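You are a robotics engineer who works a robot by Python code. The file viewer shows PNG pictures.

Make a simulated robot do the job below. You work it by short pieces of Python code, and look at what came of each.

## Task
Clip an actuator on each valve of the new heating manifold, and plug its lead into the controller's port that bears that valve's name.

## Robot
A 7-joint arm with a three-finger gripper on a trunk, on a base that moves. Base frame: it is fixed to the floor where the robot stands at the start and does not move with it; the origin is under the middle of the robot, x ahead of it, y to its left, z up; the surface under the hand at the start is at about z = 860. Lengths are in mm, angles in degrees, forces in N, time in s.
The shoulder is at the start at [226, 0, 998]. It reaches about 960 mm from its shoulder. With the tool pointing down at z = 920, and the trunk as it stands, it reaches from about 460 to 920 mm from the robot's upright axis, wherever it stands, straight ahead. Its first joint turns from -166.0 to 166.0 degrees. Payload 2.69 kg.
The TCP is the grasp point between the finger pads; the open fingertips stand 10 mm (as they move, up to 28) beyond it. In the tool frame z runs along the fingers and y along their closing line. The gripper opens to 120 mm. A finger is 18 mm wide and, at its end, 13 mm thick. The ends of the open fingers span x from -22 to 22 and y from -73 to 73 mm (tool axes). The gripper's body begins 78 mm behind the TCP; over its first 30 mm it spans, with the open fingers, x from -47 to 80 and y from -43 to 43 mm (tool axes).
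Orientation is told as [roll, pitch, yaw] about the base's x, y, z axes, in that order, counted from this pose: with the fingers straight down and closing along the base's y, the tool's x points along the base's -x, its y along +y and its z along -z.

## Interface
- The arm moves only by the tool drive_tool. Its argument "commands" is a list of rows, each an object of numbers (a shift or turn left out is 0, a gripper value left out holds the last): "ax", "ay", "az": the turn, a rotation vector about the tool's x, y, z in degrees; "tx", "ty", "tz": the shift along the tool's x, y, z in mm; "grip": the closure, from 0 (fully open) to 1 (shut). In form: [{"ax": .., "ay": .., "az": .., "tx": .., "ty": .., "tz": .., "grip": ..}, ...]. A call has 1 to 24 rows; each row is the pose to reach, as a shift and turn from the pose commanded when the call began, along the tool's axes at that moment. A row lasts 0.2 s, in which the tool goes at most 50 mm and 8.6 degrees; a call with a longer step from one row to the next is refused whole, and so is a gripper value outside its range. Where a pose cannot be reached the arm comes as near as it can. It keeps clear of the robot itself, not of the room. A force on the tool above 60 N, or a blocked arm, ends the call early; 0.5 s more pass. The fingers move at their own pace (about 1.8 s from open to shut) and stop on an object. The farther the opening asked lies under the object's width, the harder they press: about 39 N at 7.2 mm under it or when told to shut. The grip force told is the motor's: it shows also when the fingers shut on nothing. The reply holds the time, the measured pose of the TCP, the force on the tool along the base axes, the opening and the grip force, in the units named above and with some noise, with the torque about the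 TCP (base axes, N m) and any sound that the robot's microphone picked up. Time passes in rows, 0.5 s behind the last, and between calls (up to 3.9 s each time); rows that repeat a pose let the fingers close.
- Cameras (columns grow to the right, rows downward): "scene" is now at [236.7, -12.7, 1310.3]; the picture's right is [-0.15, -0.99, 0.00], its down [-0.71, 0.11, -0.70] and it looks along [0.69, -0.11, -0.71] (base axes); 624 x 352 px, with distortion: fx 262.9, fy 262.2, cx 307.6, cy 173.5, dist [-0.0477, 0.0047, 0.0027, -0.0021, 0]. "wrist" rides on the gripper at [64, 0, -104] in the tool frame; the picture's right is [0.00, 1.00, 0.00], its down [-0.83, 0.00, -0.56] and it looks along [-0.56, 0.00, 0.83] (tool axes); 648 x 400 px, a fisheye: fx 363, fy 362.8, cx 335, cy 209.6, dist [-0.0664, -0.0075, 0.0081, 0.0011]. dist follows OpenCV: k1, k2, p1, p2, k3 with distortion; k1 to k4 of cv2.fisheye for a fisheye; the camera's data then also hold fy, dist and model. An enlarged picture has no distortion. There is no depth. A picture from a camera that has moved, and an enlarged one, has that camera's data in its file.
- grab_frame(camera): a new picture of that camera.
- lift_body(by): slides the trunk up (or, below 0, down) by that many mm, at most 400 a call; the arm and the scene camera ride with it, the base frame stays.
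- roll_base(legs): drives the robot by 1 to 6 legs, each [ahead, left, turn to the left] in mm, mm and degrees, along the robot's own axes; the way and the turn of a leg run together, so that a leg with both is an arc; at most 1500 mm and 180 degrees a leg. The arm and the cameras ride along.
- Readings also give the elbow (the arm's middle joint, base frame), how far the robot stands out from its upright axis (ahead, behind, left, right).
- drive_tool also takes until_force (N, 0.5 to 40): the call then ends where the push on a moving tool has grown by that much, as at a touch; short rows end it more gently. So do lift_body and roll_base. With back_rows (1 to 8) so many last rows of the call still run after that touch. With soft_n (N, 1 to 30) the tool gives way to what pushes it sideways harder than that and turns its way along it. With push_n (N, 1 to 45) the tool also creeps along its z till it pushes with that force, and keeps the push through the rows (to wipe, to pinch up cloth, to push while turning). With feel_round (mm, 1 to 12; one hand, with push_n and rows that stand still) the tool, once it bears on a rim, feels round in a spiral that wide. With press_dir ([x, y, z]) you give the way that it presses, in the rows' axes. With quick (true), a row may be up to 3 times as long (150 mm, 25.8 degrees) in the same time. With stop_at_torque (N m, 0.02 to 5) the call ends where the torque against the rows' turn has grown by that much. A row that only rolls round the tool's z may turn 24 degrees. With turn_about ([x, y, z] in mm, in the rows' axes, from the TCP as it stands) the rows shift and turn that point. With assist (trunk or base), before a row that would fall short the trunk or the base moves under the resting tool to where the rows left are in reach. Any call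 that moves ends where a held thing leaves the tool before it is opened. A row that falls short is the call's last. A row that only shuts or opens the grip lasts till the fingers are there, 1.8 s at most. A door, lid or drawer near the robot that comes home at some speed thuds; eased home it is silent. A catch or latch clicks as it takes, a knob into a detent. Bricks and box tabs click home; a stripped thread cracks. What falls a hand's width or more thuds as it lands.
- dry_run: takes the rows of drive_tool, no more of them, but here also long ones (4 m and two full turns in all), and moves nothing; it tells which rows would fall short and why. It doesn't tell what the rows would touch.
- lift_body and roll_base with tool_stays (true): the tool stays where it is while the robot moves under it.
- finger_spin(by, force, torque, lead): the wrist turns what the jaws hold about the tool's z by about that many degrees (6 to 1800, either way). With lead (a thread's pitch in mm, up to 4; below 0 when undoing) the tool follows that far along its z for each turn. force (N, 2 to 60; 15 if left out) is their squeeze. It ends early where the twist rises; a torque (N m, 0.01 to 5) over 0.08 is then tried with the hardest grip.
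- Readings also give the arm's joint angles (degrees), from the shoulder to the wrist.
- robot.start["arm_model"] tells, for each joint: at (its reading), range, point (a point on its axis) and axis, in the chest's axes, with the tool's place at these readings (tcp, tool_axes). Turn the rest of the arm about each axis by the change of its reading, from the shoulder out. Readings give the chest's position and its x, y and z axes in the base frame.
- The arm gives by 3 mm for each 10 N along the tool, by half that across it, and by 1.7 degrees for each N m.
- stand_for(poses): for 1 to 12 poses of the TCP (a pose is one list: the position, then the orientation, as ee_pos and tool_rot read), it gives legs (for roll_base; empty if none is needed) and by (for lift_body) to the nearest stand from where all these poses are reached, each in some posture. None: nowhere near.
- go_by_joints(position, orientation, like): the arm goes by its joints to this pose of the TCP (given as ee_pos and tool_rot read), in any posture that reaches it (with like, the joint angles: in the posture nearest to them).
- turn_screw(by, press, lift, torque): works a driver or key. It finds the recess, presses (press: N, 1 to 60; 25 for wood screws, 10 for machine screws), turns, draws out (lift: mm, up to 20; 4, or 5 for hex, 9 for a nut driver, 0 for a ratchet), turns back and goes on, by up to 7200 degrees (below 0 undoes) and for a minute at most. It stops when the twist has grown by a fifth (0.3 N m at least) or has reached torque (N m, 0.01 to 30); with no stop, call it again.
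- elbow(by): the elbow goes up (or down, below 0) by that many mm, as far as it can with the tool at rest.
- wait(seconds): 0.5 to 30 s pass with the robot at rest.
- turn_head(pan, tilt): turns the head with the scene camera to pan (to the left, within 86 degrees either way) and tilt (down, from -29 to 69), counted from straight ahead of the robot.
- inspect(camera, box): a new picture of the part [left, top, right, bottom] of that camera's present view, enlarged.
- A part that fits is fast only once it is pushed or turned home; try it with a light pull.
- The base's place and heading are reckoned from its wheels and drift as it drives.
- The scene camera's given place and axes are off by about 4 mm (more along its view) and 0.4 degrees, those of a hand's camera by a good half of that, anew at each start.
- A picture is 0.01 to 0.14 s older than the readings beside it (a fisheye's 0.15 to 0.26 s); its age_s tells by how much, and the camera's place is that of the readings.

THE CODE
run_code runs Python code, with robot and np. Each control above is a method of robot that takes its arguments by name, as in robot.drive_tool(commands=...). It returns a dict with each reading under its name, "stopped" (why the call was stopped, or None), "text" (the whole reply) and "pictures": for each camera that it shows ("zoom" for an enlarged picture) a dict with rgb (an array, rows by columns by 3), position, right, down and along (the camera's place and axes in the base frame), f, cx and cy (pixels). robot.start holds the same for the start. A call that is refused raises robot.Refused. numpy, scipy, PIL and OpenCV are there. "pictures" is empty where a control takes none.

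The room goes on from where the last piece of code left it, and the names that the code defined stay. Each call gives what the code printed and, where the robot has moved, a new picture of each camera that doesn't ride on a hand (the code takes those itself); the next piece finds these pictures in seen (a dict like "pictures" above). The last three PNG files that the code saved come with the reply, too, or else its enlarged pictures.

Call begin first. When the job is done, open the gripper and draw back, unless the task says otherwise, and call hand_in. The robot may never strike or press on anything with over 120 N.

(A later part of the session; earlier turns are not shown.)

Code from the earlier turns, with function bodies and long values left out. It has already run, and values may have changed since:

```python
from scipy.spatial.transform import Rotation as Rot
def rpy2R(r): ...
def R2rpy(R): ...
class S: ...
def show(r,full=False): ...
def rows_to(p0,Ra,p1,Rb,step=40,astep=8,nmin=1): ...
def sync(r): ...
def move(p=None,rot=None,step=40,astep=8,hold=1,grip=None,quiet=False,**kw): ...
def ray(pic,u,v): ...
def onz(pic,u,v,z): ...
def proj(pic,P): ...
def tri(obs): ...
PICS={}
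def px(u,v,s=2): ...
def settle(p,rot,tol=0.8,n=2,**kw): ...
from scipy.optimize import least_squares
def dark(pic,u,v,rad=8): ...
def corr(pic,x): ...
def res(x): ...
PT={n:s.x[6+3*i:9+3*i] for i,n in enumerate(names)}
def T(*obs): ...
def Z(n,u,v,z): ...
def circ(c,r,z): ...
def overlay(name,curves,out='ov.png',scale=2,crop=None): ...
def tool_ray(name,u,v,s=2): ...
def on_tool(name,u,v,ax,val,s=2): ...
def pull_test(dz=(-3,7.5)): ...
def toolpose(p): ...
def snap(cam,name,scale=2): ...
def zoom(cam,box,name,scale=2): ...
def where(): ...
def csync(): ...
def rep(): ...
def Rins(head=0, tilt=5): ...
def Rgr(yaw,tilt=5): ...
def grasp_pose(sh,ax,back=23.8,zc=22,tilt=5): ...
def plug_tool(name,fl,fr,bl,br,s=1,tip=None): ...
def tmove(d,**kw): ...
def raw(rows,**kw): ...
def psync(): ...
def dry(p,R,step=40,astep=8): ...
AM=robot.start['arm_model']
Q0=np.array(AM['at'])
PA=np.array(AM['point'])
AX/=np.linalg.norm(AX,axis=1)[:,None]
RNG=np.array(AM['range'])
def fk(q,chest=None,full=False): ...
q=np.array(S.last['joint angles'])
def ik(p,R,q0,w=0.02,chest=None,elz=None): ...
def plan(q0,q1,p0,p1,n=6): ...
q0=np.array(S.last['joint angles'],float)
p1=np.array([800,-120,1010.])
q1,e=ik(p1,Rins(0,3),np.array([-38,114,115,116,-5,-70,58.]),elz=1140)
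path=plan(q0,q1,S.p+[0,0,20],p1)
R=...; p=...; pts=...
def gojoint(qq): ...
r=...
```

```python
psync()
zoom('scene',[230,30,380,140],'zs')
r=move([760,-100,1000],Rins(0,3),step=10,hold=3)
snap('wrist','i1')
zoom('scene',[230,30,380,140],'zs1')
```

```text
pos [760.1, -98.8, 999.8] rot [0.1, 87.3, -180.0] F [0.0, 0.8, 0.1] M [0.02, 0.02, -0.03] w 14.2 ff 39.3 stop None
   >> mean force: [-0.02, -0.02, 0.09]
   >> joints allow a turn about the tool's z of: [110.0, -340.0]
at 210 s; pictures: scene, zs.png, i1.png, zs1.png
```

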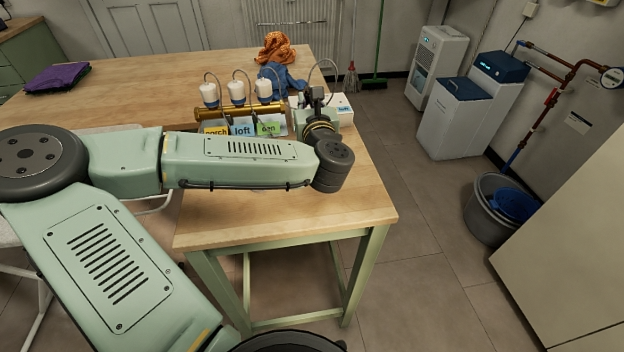

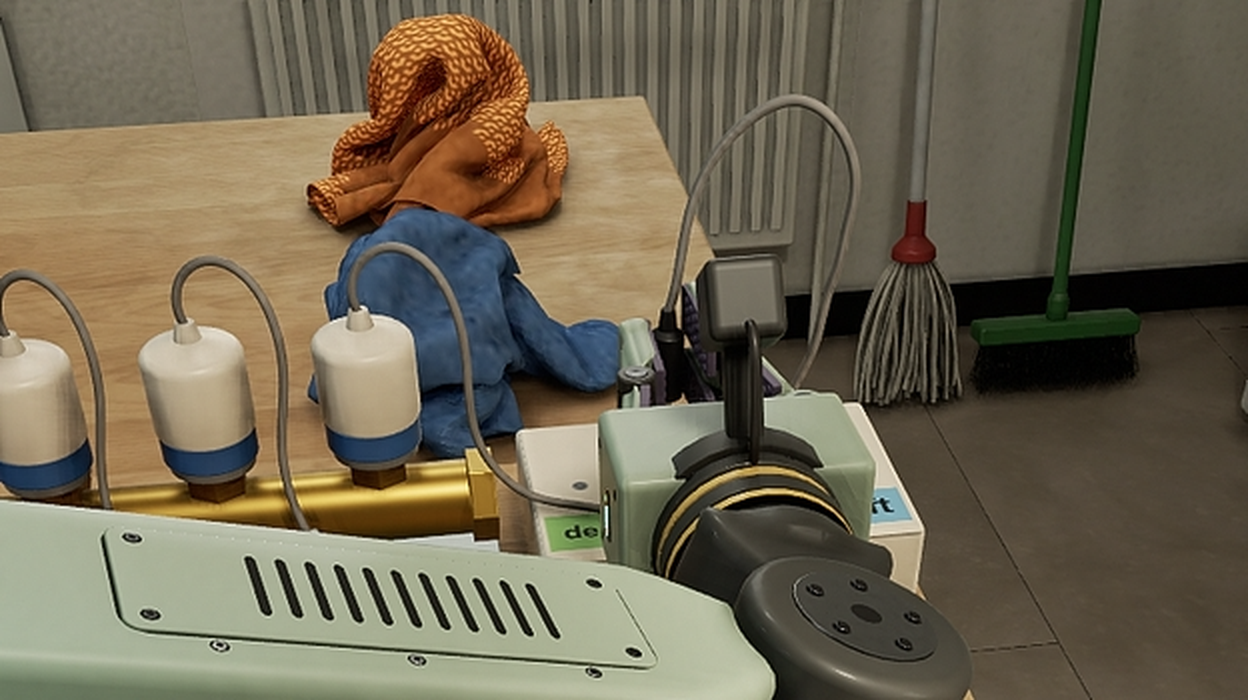

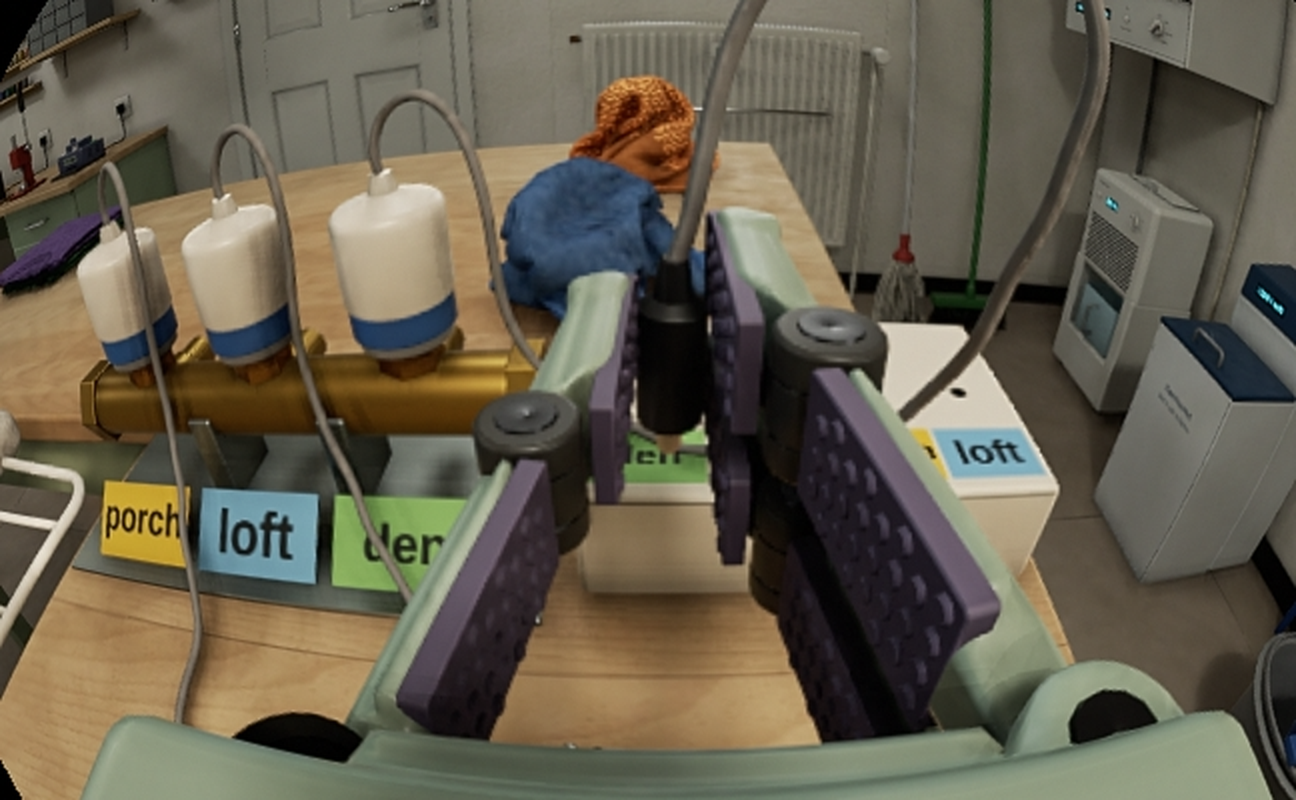

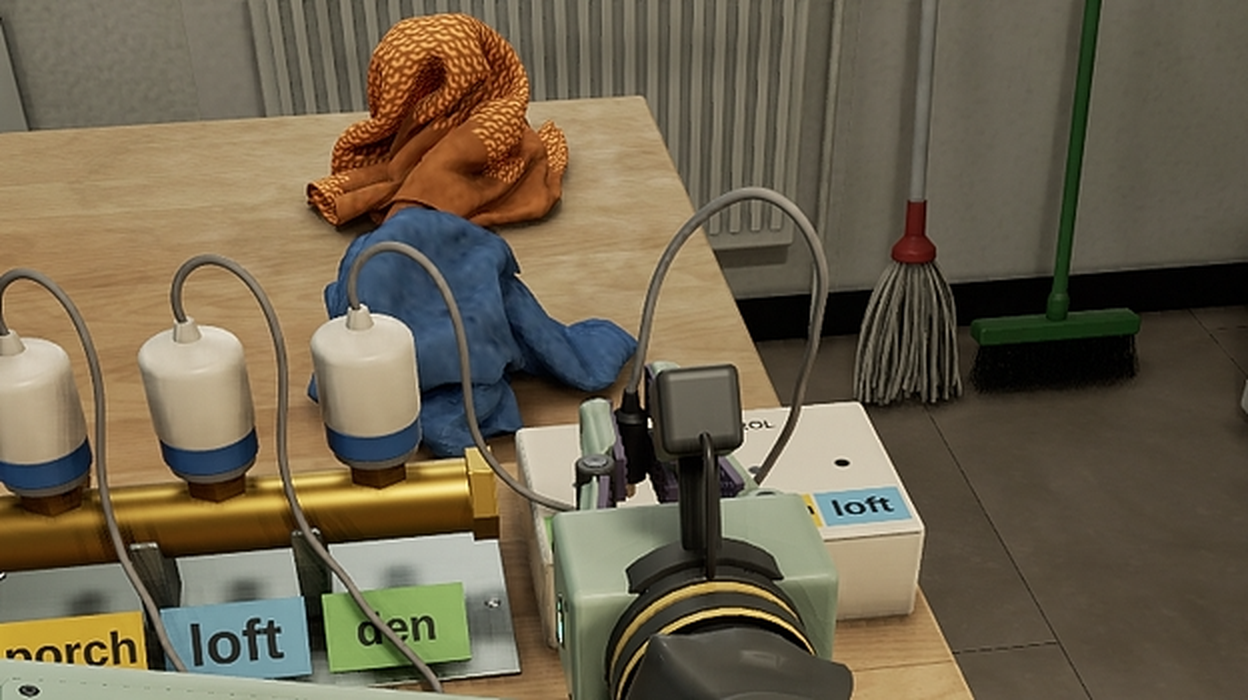

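```python
print('loft port seen at',Z('i1',958,392,912),'was',PT['ploft'])
r=move([950,-105,1000],Rins(0,3),step=12,hold=2,quiet=True)
snap('wrist','i2')
r=move([950,-105,975],Rins(0,3),step=6,hold=2,until_force=4)
snap('wrist','i3')
zoom('scene',[240,30,380,140],'zs1')
```

```text
loft port seen at [ 887.8 -218.1  912. ] was [ 891.3 -219.4  912. ]
pos [948.6, -103.8, 975.5] rot [0.1, 87.2, 180.0] F [-0.7, 0.3, -0.7] M [-0.01, 0.05, -0.01] w 14.2 ff 39.5 stop None
   >> mean force: [-0.08, -0.15, -0.55]
   >> joints allow a turn about the tool's z of: [120.0, -360.0]
at 215 s; pictures: scene, i2.png, i3.png, zs1.png
```

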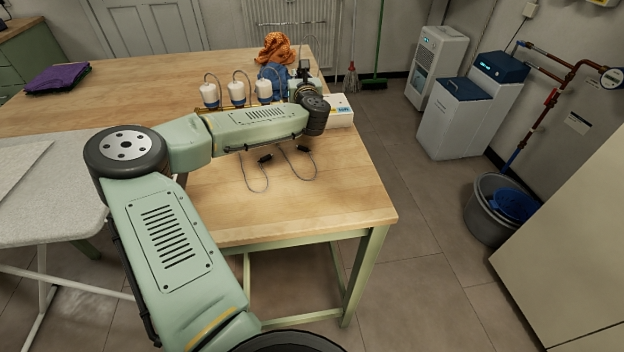

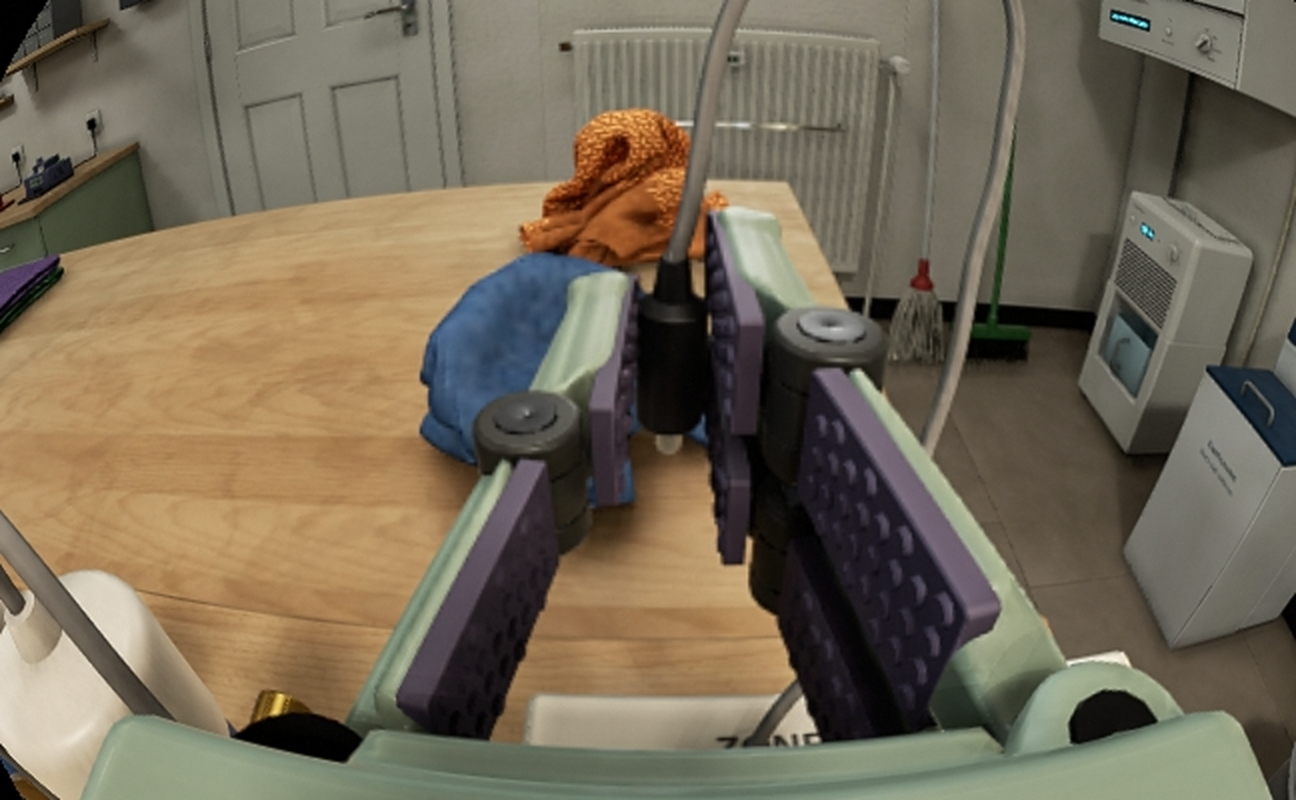

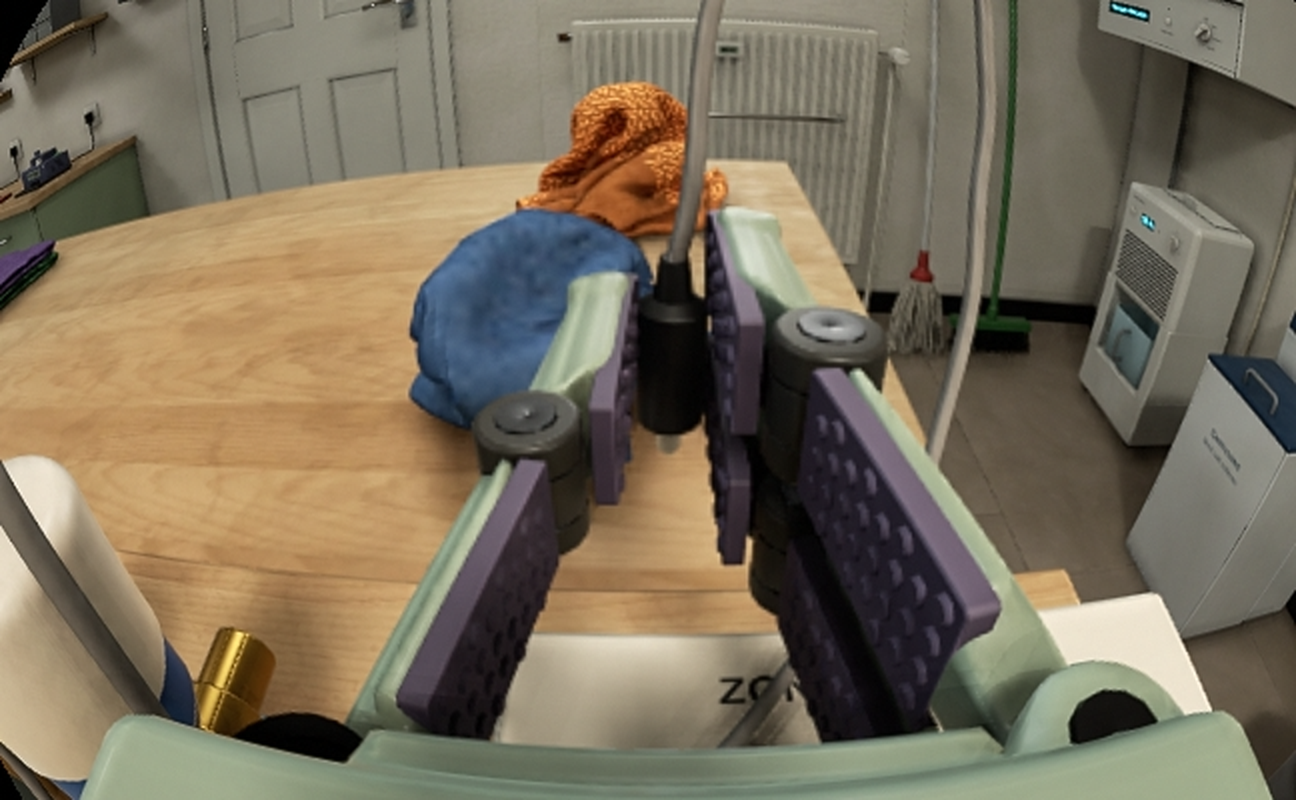

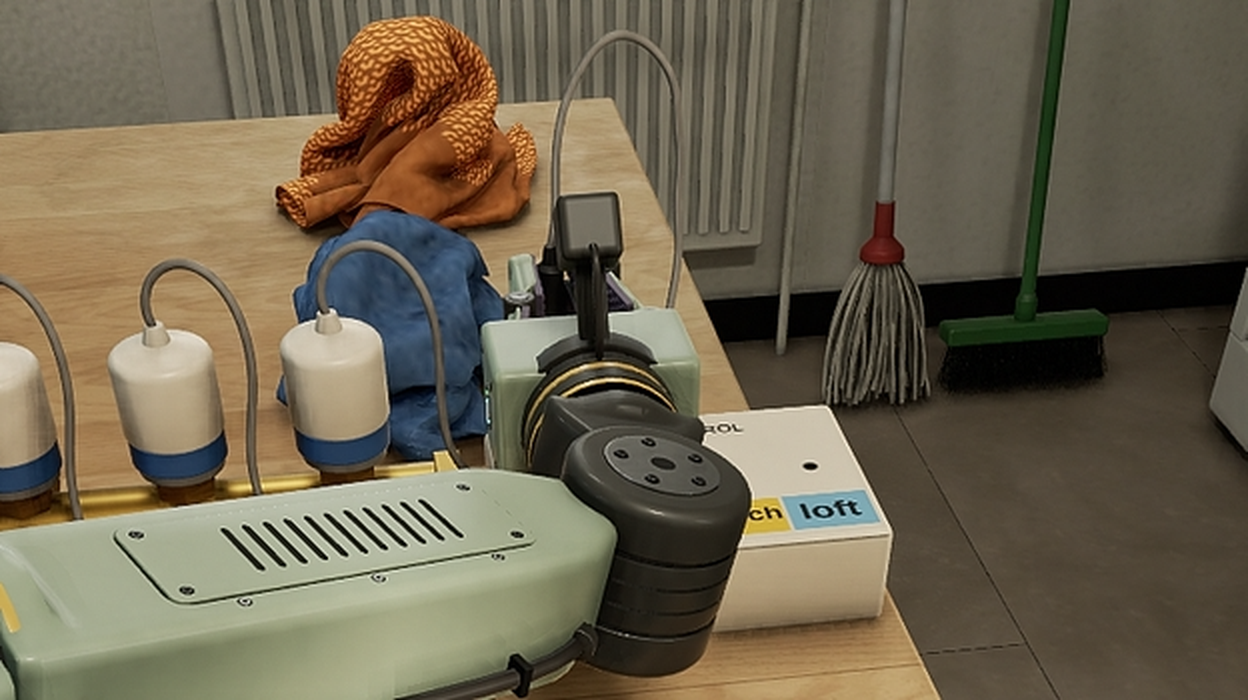

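```python
r=move([868,-93,970],Rins(0,3),step=8,hold=2,until_force=4)
snap('wrist','i3')
zoom('wrist',[260,160,420,320],'i3z',1)
zoom('scene',[240,30,380,140],'zs1')
```

```text
pos [867.9, -91.9, 970.0] rot [0.0, 87.3, 179.8] F [0.5, -0.2, -0.8] M [0.02, -0.02, -0.02] w 14.2 ff 39.2 stop None
   >> mean force: [-0.15, 0.23, 0.34]
   >> joints allow a turn about the tool's z of: [120.0, -360.0]
at 219 s; pictures: scene, i3.png, i3z.png, zs1.png
```

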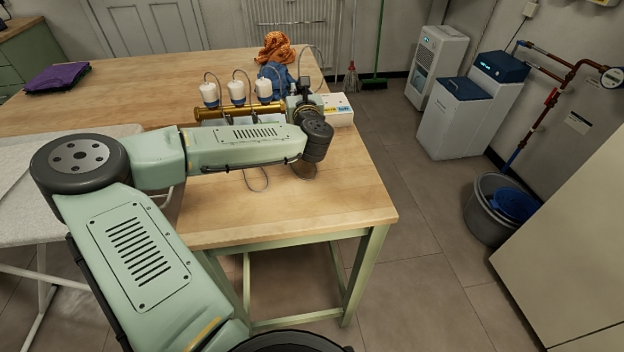

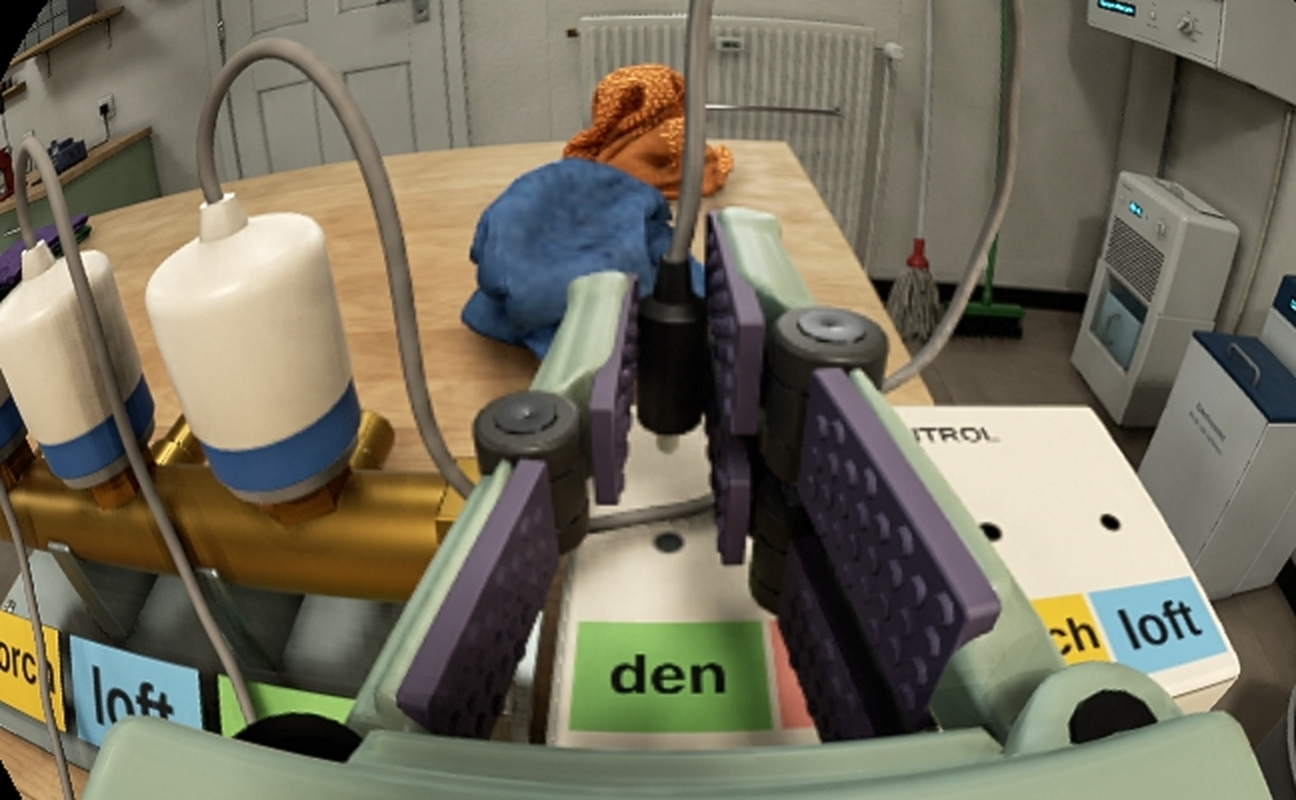

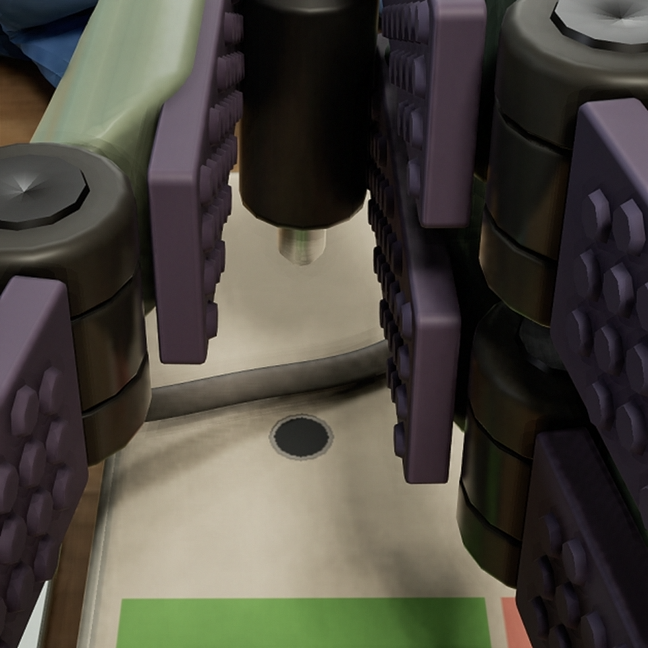

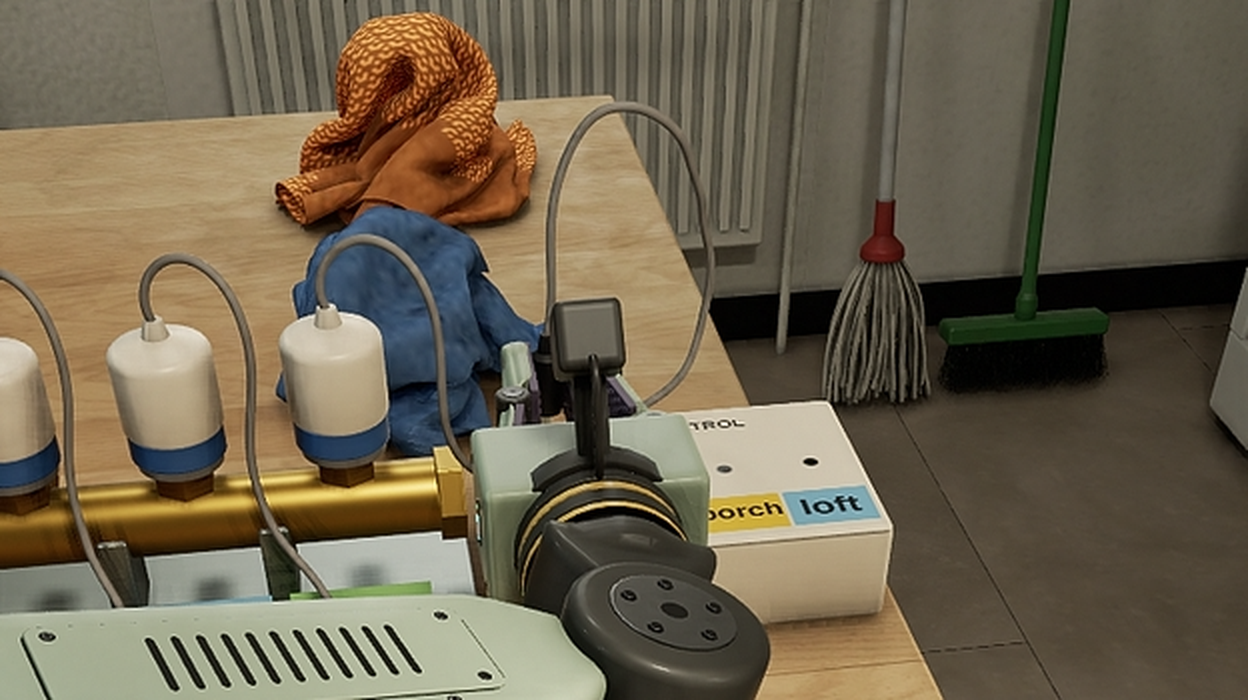

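```python
np.set_printoptions(precision=2,suppress=True)
p=PICS['i3z']; print('tool',p['tp'])
print('port',onz(p,302,436.5,912),[onz(p,u,v,912) for u,v in ((270,437),(334,436),(277,437),(328,436))])
print('lead',[onz(p,u,v,914.3) for u,v in ((155,405),(300,378),(380,361))])
print('others',Z('i3',990,532,912),Z('i3',1110,522,912))
o,d=tool_ray('i3z',302,250,1); print('tip on z=23.8',o+d*(23.8-o[2])/d[2])
print(plug_tool('i3z',(240,200),(364,200),(240,200),(364,200))[0])
psync()
r=move([858,-92.5,950],Rins(0,3),step=4,hold=2,until_force=4)
zoom('wrist',[280,160,390,270],'i4z',1)
snap('wrist','i4')
```

```text
tool [867.24 -92.96 970.93]
port [886.78 -93.38 912.  ] [array([886.68, -89.4 , 912.  ]), array([886.89, -97.36, 912.  ]), array([886.68, -90.27, 912.  ]), array([886.89, -96.62, 912.  ])]
lead [array([889.85, -74.99, 914.3 ]), array([894.77, -93.13, 914.3 ]), array([ 897.99, -103.52,  914.3 ])]
others [ 887.94 -177.52  912.  ] [ 888.52 -219.91  912.  ]
tip on z=23.8 [-30.33  -0.04  23.8 ]
[-24.11  -0.05  24.79]
pos [858.0, -92.3, 950.6] rot [-1.5, 86.8, 179.0] F [0.1, -0.2, -0.4] M [-0.01, 0.04, 0.02] w 14.2 ff 38.8 stop None
   >> mean force: [0.05, -0.02, 0.18]
   >> joints allow a turn about the tool's z of: [120.0, -340.0]
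at 221 s; pictures: scene, i4z.png, i4.png
```

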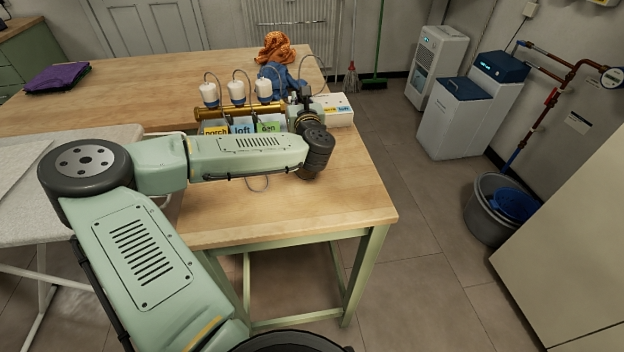

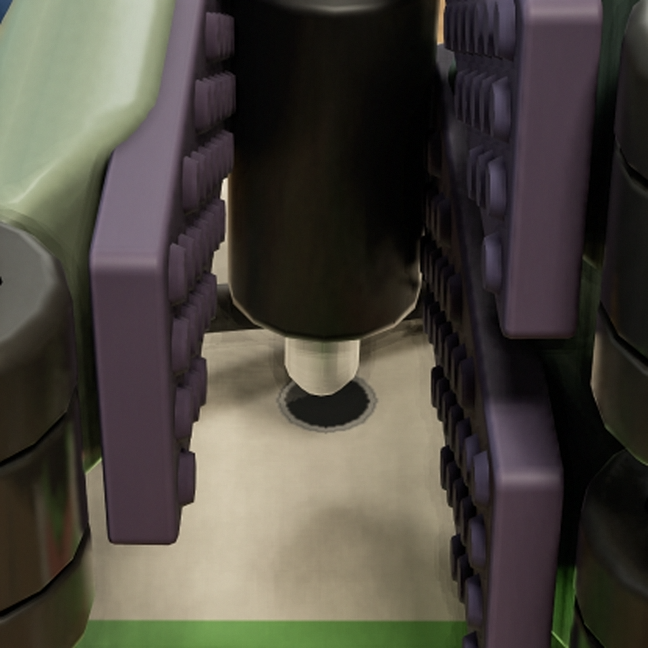

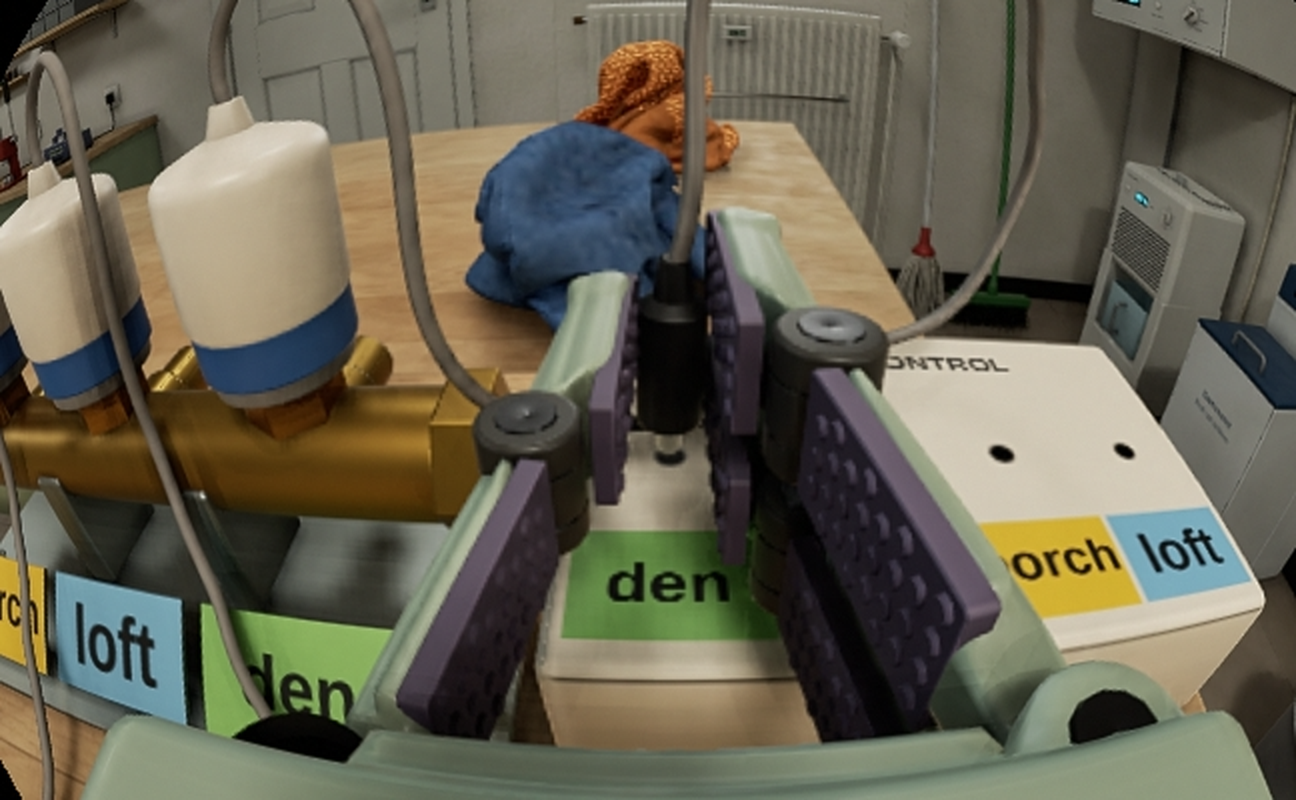

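```python
p=PICS['i4z']; print('tool',p['tp'],'port',onz(p,327,403,912),np.linalg.norm(onz(p,276,403,912)-onz(p,378,402,912)))
r=move([857,-92.7,942],Rins(0,3),step=0.6,hold=1,until_force=2.5); rep()
zoom('wrist',[290,180,380,260],'i5z',2)
```

```text
tool [857.6  -92.61 950.6 ] port [884.26 -92.89 912.  ] 8.082959922731664
pos [857.6, -93.4, 942.1] rot [-1.4, 86.9, 178.9] F [0.8, -1.4, 1.1] M [-0.05, -0.05, -0.02] w 14.2 ff 38.9 stop None
   >> joints allow a turn about the tool's z of: [120.0, -340.0]
cmd [857.  -92.7 942. ] [  0.  87. 180.] cam [857.85 -93.79 942.22] [   3.29   86.86 -176.3 ] read [857.6, -93.4, 942.1] [-1.4, 86.9, 178.9]
at 224 s; pictures: scene, i5z.png
```

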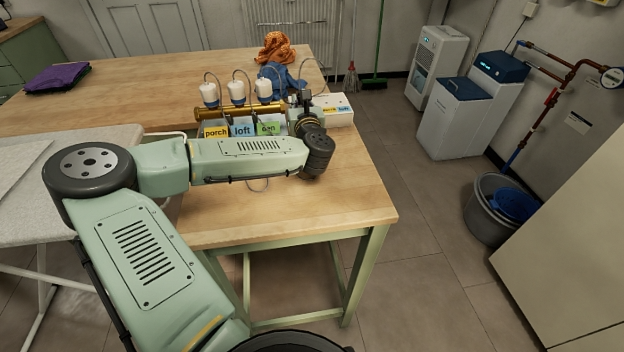

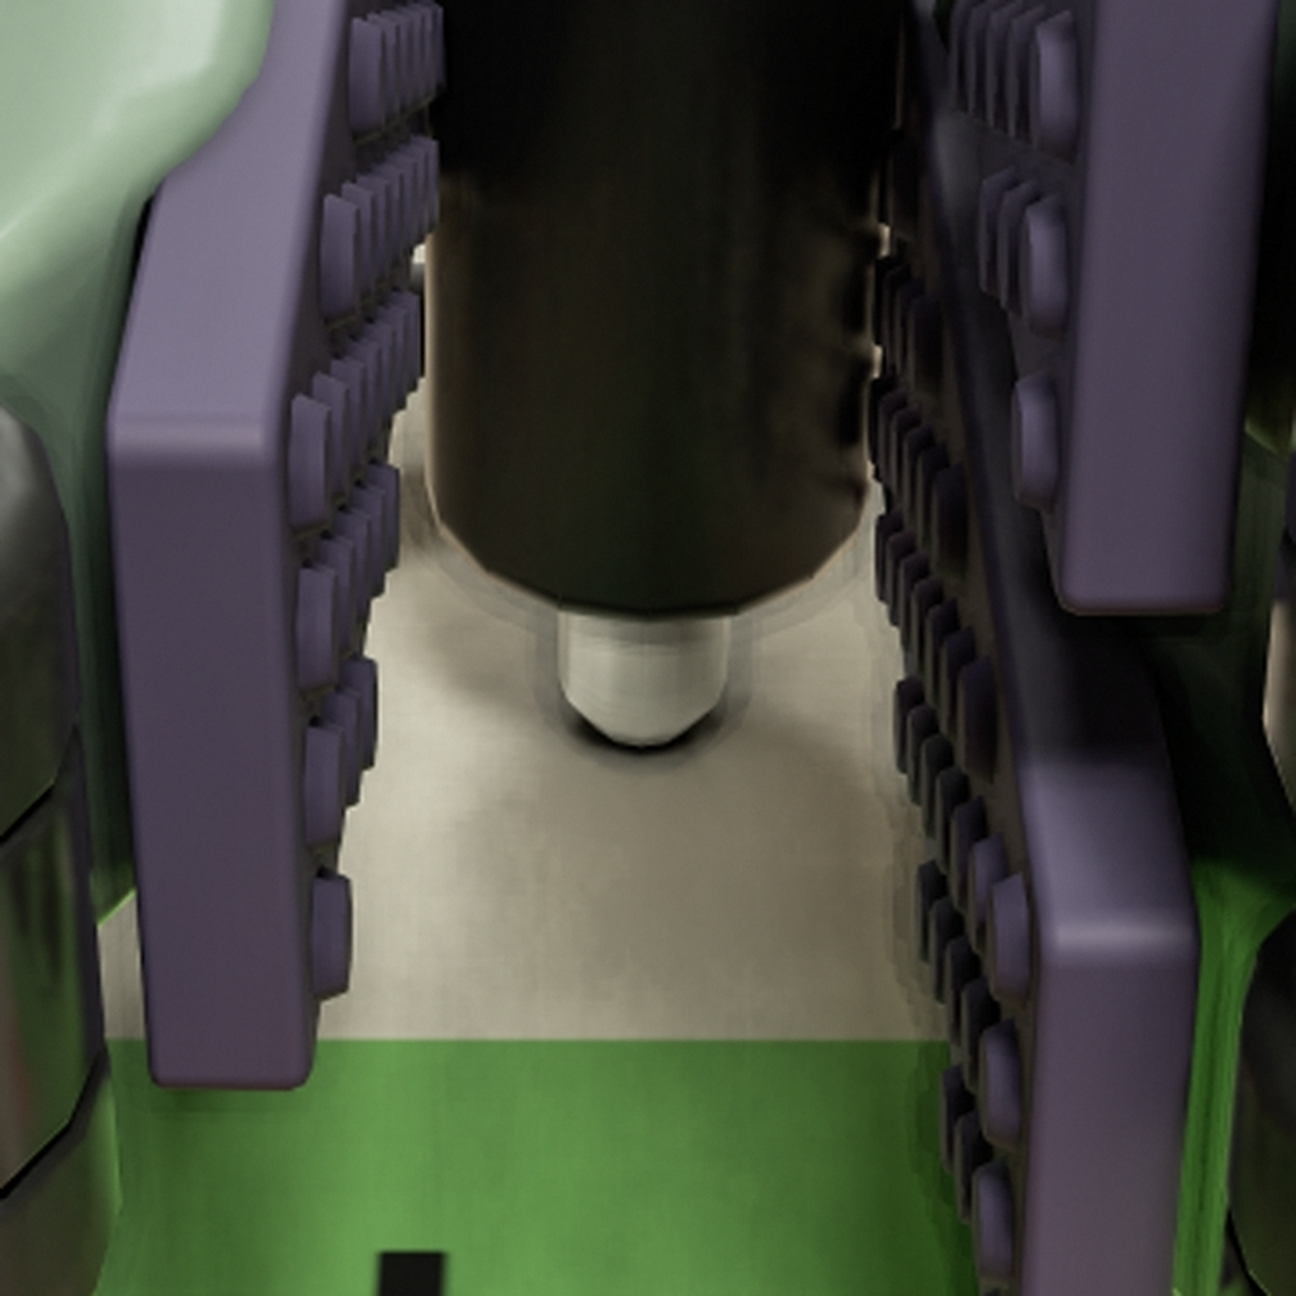

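```python
p=PICS['i4z']; a=onz(p,327,620,912); b=onz(p,327,403,912); print('label->port',b-a)
p=PICS['i5z']; a2=Z('i5z',645,1040,912); P=a2+(b-a); print('port',P,(proj(p,P)+.5)*2-.5)
print('pin tip model',p['tp']+p['tR']@np.array([-33.2,0,23]))
overlay('i5z',[circ(P,3.15,912),circ(P,4,912)],'ov.png',2,(300,400,1000,1100))
```

```text
label->port [23.57  0.1   0.  ]
port [885.61 -93.65 912.  ] [[646.43 553.46]]
pin tip model [879.   -93.75 907.81]
at 224 s; pictures: ov.png
```

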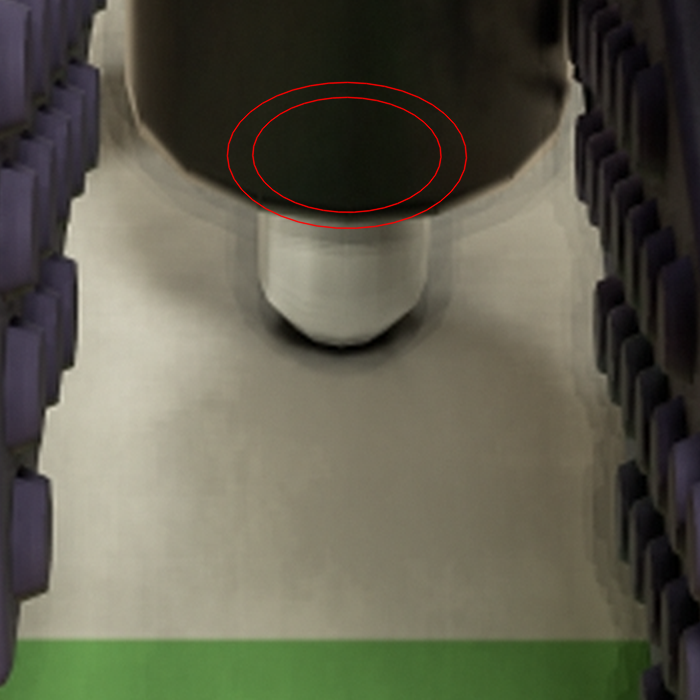

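```python
print(on_tool('i5z',640,745,2,21.7), Z('i5z',646,553,910)-Z('i5z',640,720,910))
r=robot.wait(seconds=1); show(r)
r=move(S.p+[0,0,2.5],step=1,hold=1)
r=move(S.p+[10,0,0],step=1.5,hold=1,until_force=3)
r=move(S.p+[-3,0,0],step=1.5,hold=2); rep()
zoom('wrist',[290,180,380,270],'i6z',2)
```

```text
[-30.91  -0.25  21.7 ] [ 8.94 -0.14  0.  ]
pos [857.6, -93.4, 942.1] rot [-1.3, 87.0, 179.0] F [1.0, -0.6, 1.4] M [-0.04, -0.05, 0.0] w 14.2 ff 39.0 stop None
   >> mean force: [0.35, -0.19, 2.1]
pos [857.7, -93.3, 944.5] rot [-1.5, 86.7, 178.9] F [-0.1, 0.2, 0.5] M [0.03, 0.03, -0.04] w 14.2 ff 39.0 stop None
   >> joints allow a turn about the tool's z of: [120.0, -340.0]
pos [866.6, -92.7, 944.8] rot [-1.7, 86.7, 178.8] F [0.3, -0.6, -0.1] M [0.0, -0.01, -0.01] w 14.2 ff 38.8 stop None
   >> joints allow a turn about the tool's z of: [120.0, -360.0]
pos [866.1, -91.7, 944.1] rot [-1.5, 86.8, 178.9] F [-0.1, -0.3, -0.2] M [-0.07, 0.0, 0.02] w 14.2 ff 38.4 stop None
   >> mean force: [0.23, -0.07, -0.25]
   >> joints allow a turn about the tool's z of: [120.0, -360.0]
cmd [864.  -92.7 944.5] [  0.  87. 180.] cam [865.2 -93.4 945.8] [   3.03   86.74 -176.63] read [866.1, -91.7, 944.1] [-1.5, 86.8, 178.9]
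at 229 s; pictures: scene, i6z.png
```

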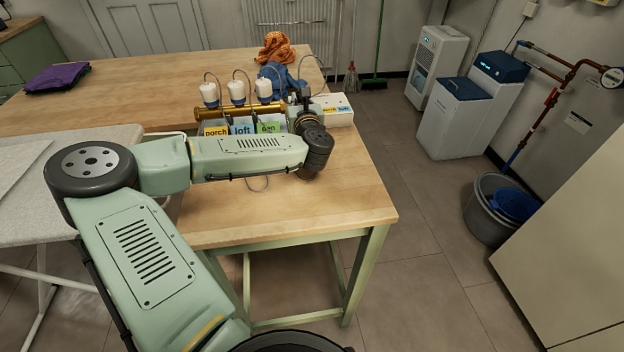

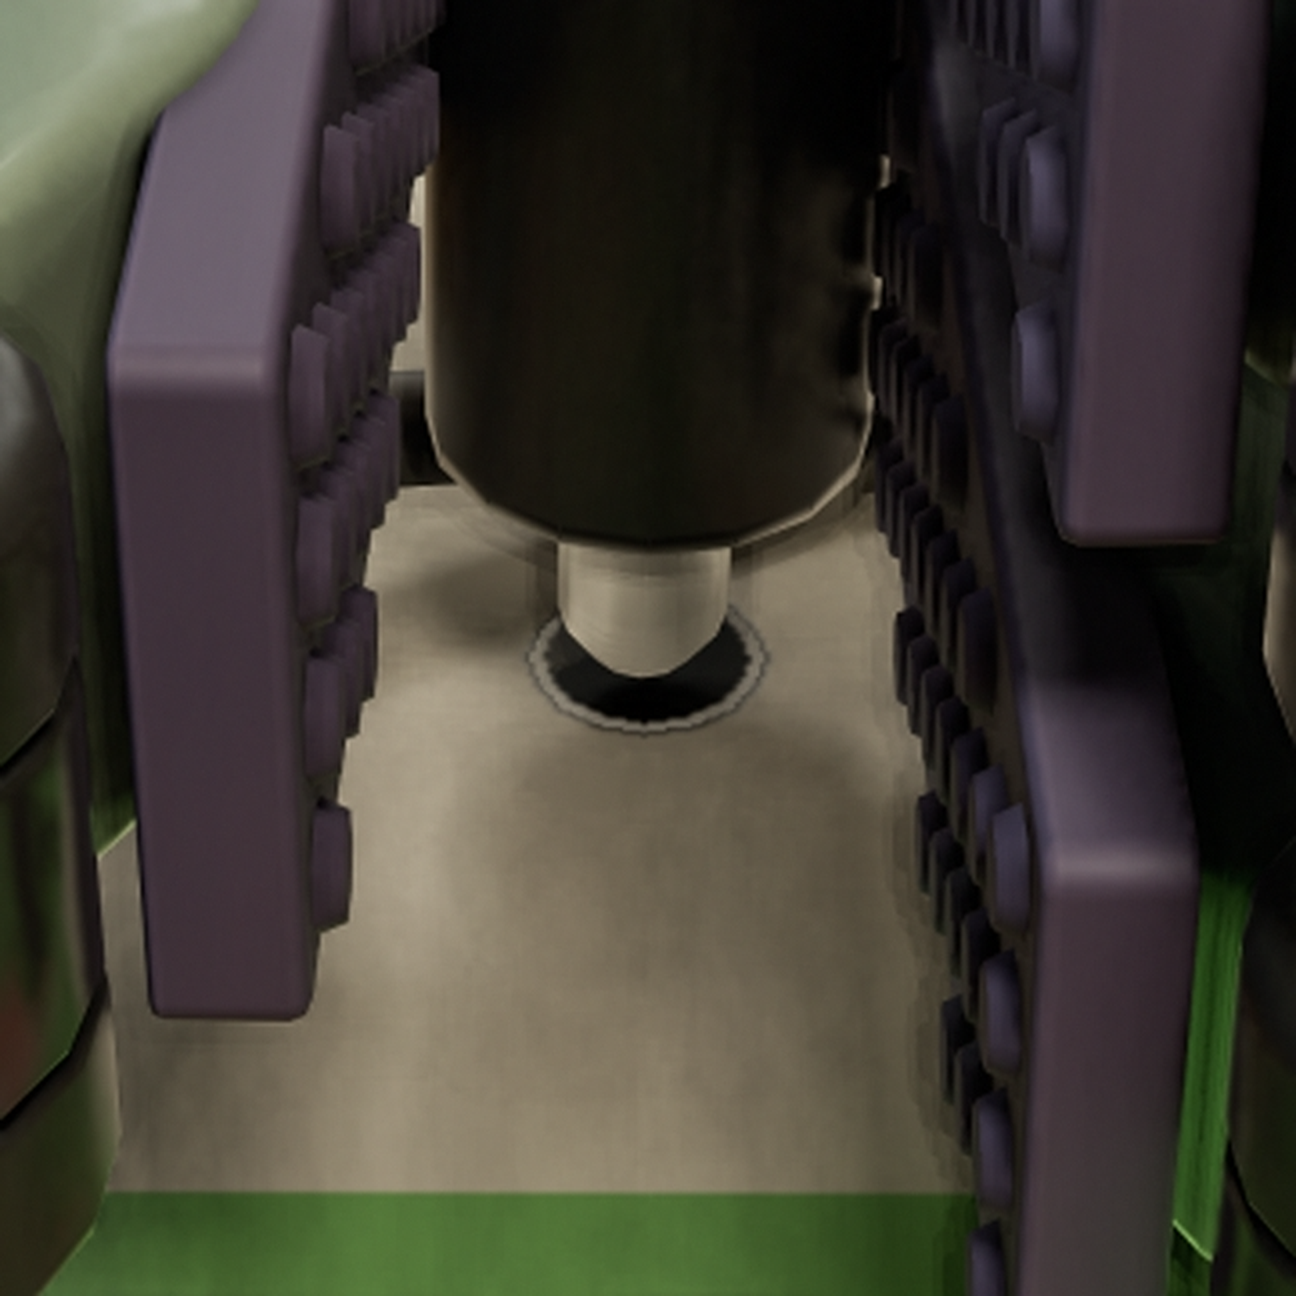

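```python
r=move(S.p+[1.7,0,0],step=1,hold=1)
r=move(S.p+[0,0,-7],step=0.5,hold=2,until_force=5); rep()
zoom('wrist',[290,180,380,270],'i6z',1)
```

```text
pos [865.6, -92.8, 944.1] rot [-1.7, 86.9, 178.7] F [-0.5, -0.5, 0.5] M [0.03, 0.05, -0.01] w 14.2 ff 39.3 stop None
   >> joints allow a turn about the tool's z of: [120.0, -360.0]
pos [866.6, -92.7, 939.9] rot [-2.8, 87.1, 177.6] F [0.8, -0.4, 0.8] M [0.01, -0.04, -0.04] w 14.2 ff 39.0 stop stopped in row 16: the force on the tool changed by as much as was asked; the commanded pose now lies on the row's line, as far along as the tool got
   >> mean force: [0.5, -0.01, 4.16]
   >> joints allow a turn about the tool's z of: [120.0, -340.0]
   >> stopped in row 16: the force on the tool changed by as much as was asked; the commanded pose now lies on the row's line, as far along as the tool got
cmd [866.6 -92.7 939.9] [ -2.8  87.1 177.6] cam [865.93 -92.33 941.11] [   3.86   87.26 -175.87] read [866.6, -92.7, 939.9] [-2.8, 87.1, 177.6]
at 233 s; pictures: scene, i6z.png
```

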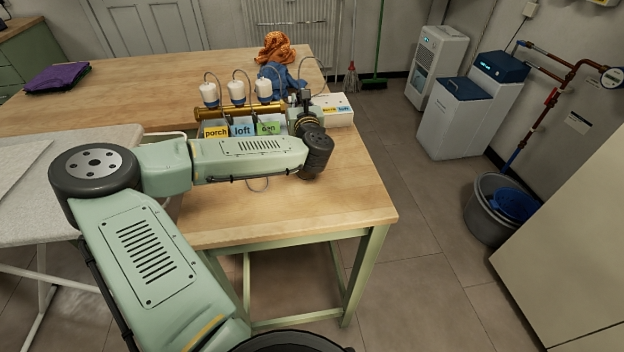

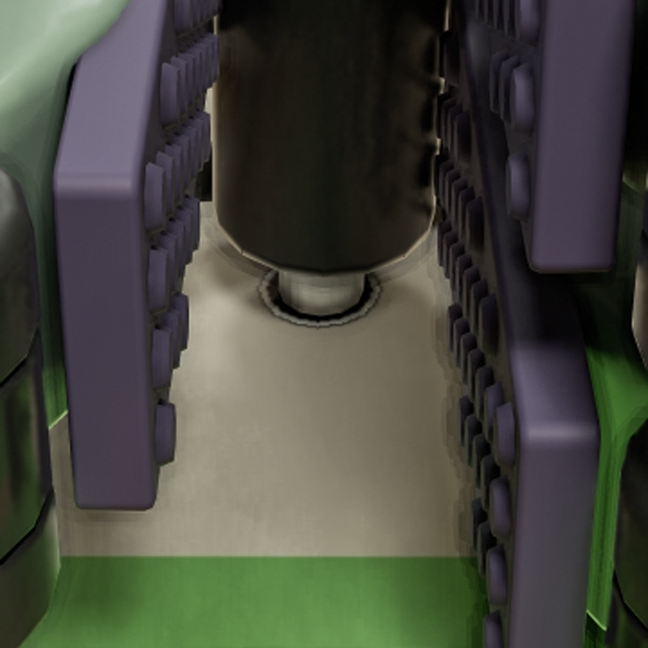

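```python
psync()
r=move(S.p+[0,0,-11],Rins(0,3),step=0.6,hold=2,until_force=14); rep()
zoom('wrist',[290,180,380,270],'i6z',1)
snap('wrist','i6')
```

```text
pos [866.9, -91.4, 933.4] rot [-1.9, 87.6, 178.0] F [-1.5, 1.5, 9.7] M [0.02, -0.14, 0.06] w 14.2 ff 38.6 stop None
   >> mean force: [-1.73, 0.86, 9.1]
   >> joints allow a turn about the tool's z of: [120.0, -340.0]
   >> heard: snap
cmd [866.26 -92.51 929.51] [  0.  87. 180.] cam [866.78 -93.43 933.93] [   6.09   87.54 -173.87] read [866.9, -91.4, 933.4] [-1.9, 87.6, 178.0]
at 238 s; pictures: scene, i6z.png, i6.png
```

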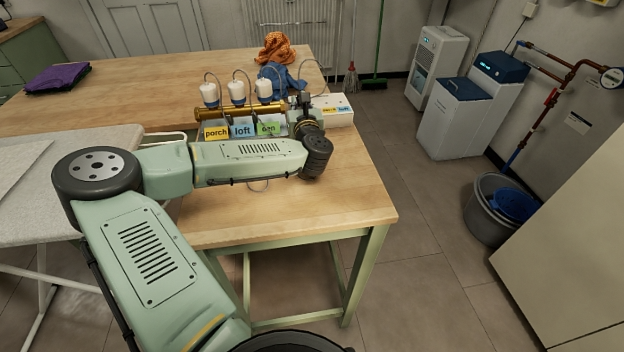

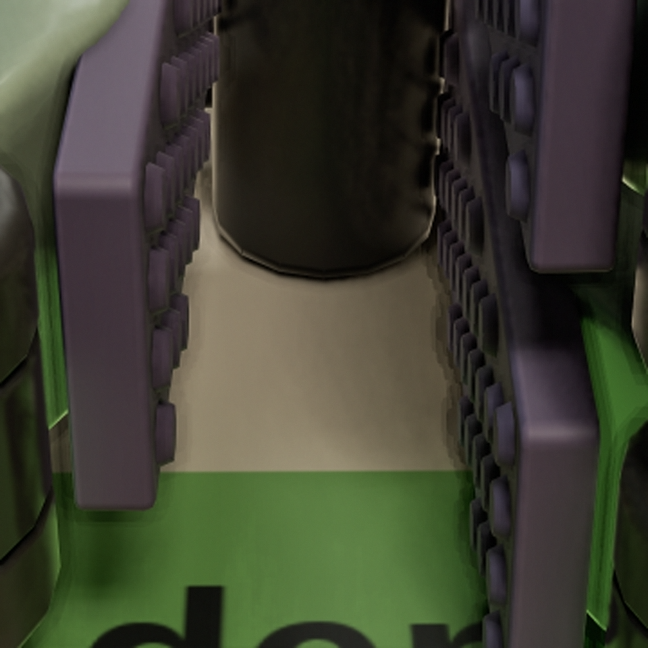

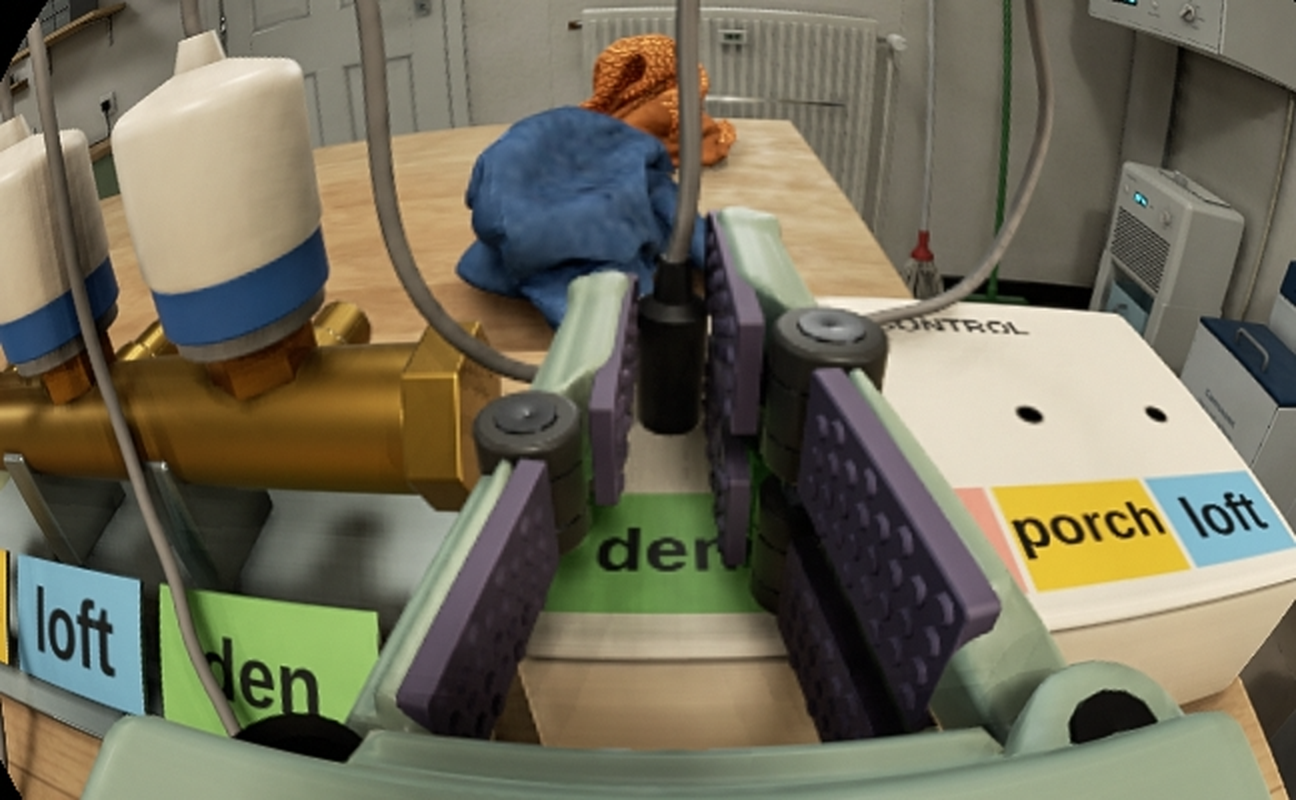

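```python
r=move(S.p+[0.3,0,3.5],step=0.8,hold=3)
r=move(S.p+[0,0,1.5],step=0.5,hold=3)
```

```text
pos [867.0, -91.4, 933.6] rot [0.0, 87.1, -179.9] F [-1.8, 1.9, 4.7] M [0.03, -0.08, -0.01] w 14.2 ff 39.0 stop None
   >> mean force: [-1.65, 2.7, 4.56]
   >> joints allow a turn about the tool's z of: [120.0, -340.0]
pos [867.1, -91.4, 933.6] rot [0.4, 86.9, -179.6] F [-1.6, 3.1, 2.7] M [0.01, -0.03, 0.02] w 14.2 ff 38.3 stop None
   >> mean force: [-2.38, 1.97, 2.86]
   >> joints allow a turn about the tool's z of: [120.0, -340.0]
at 241 s; pictures: scene
```

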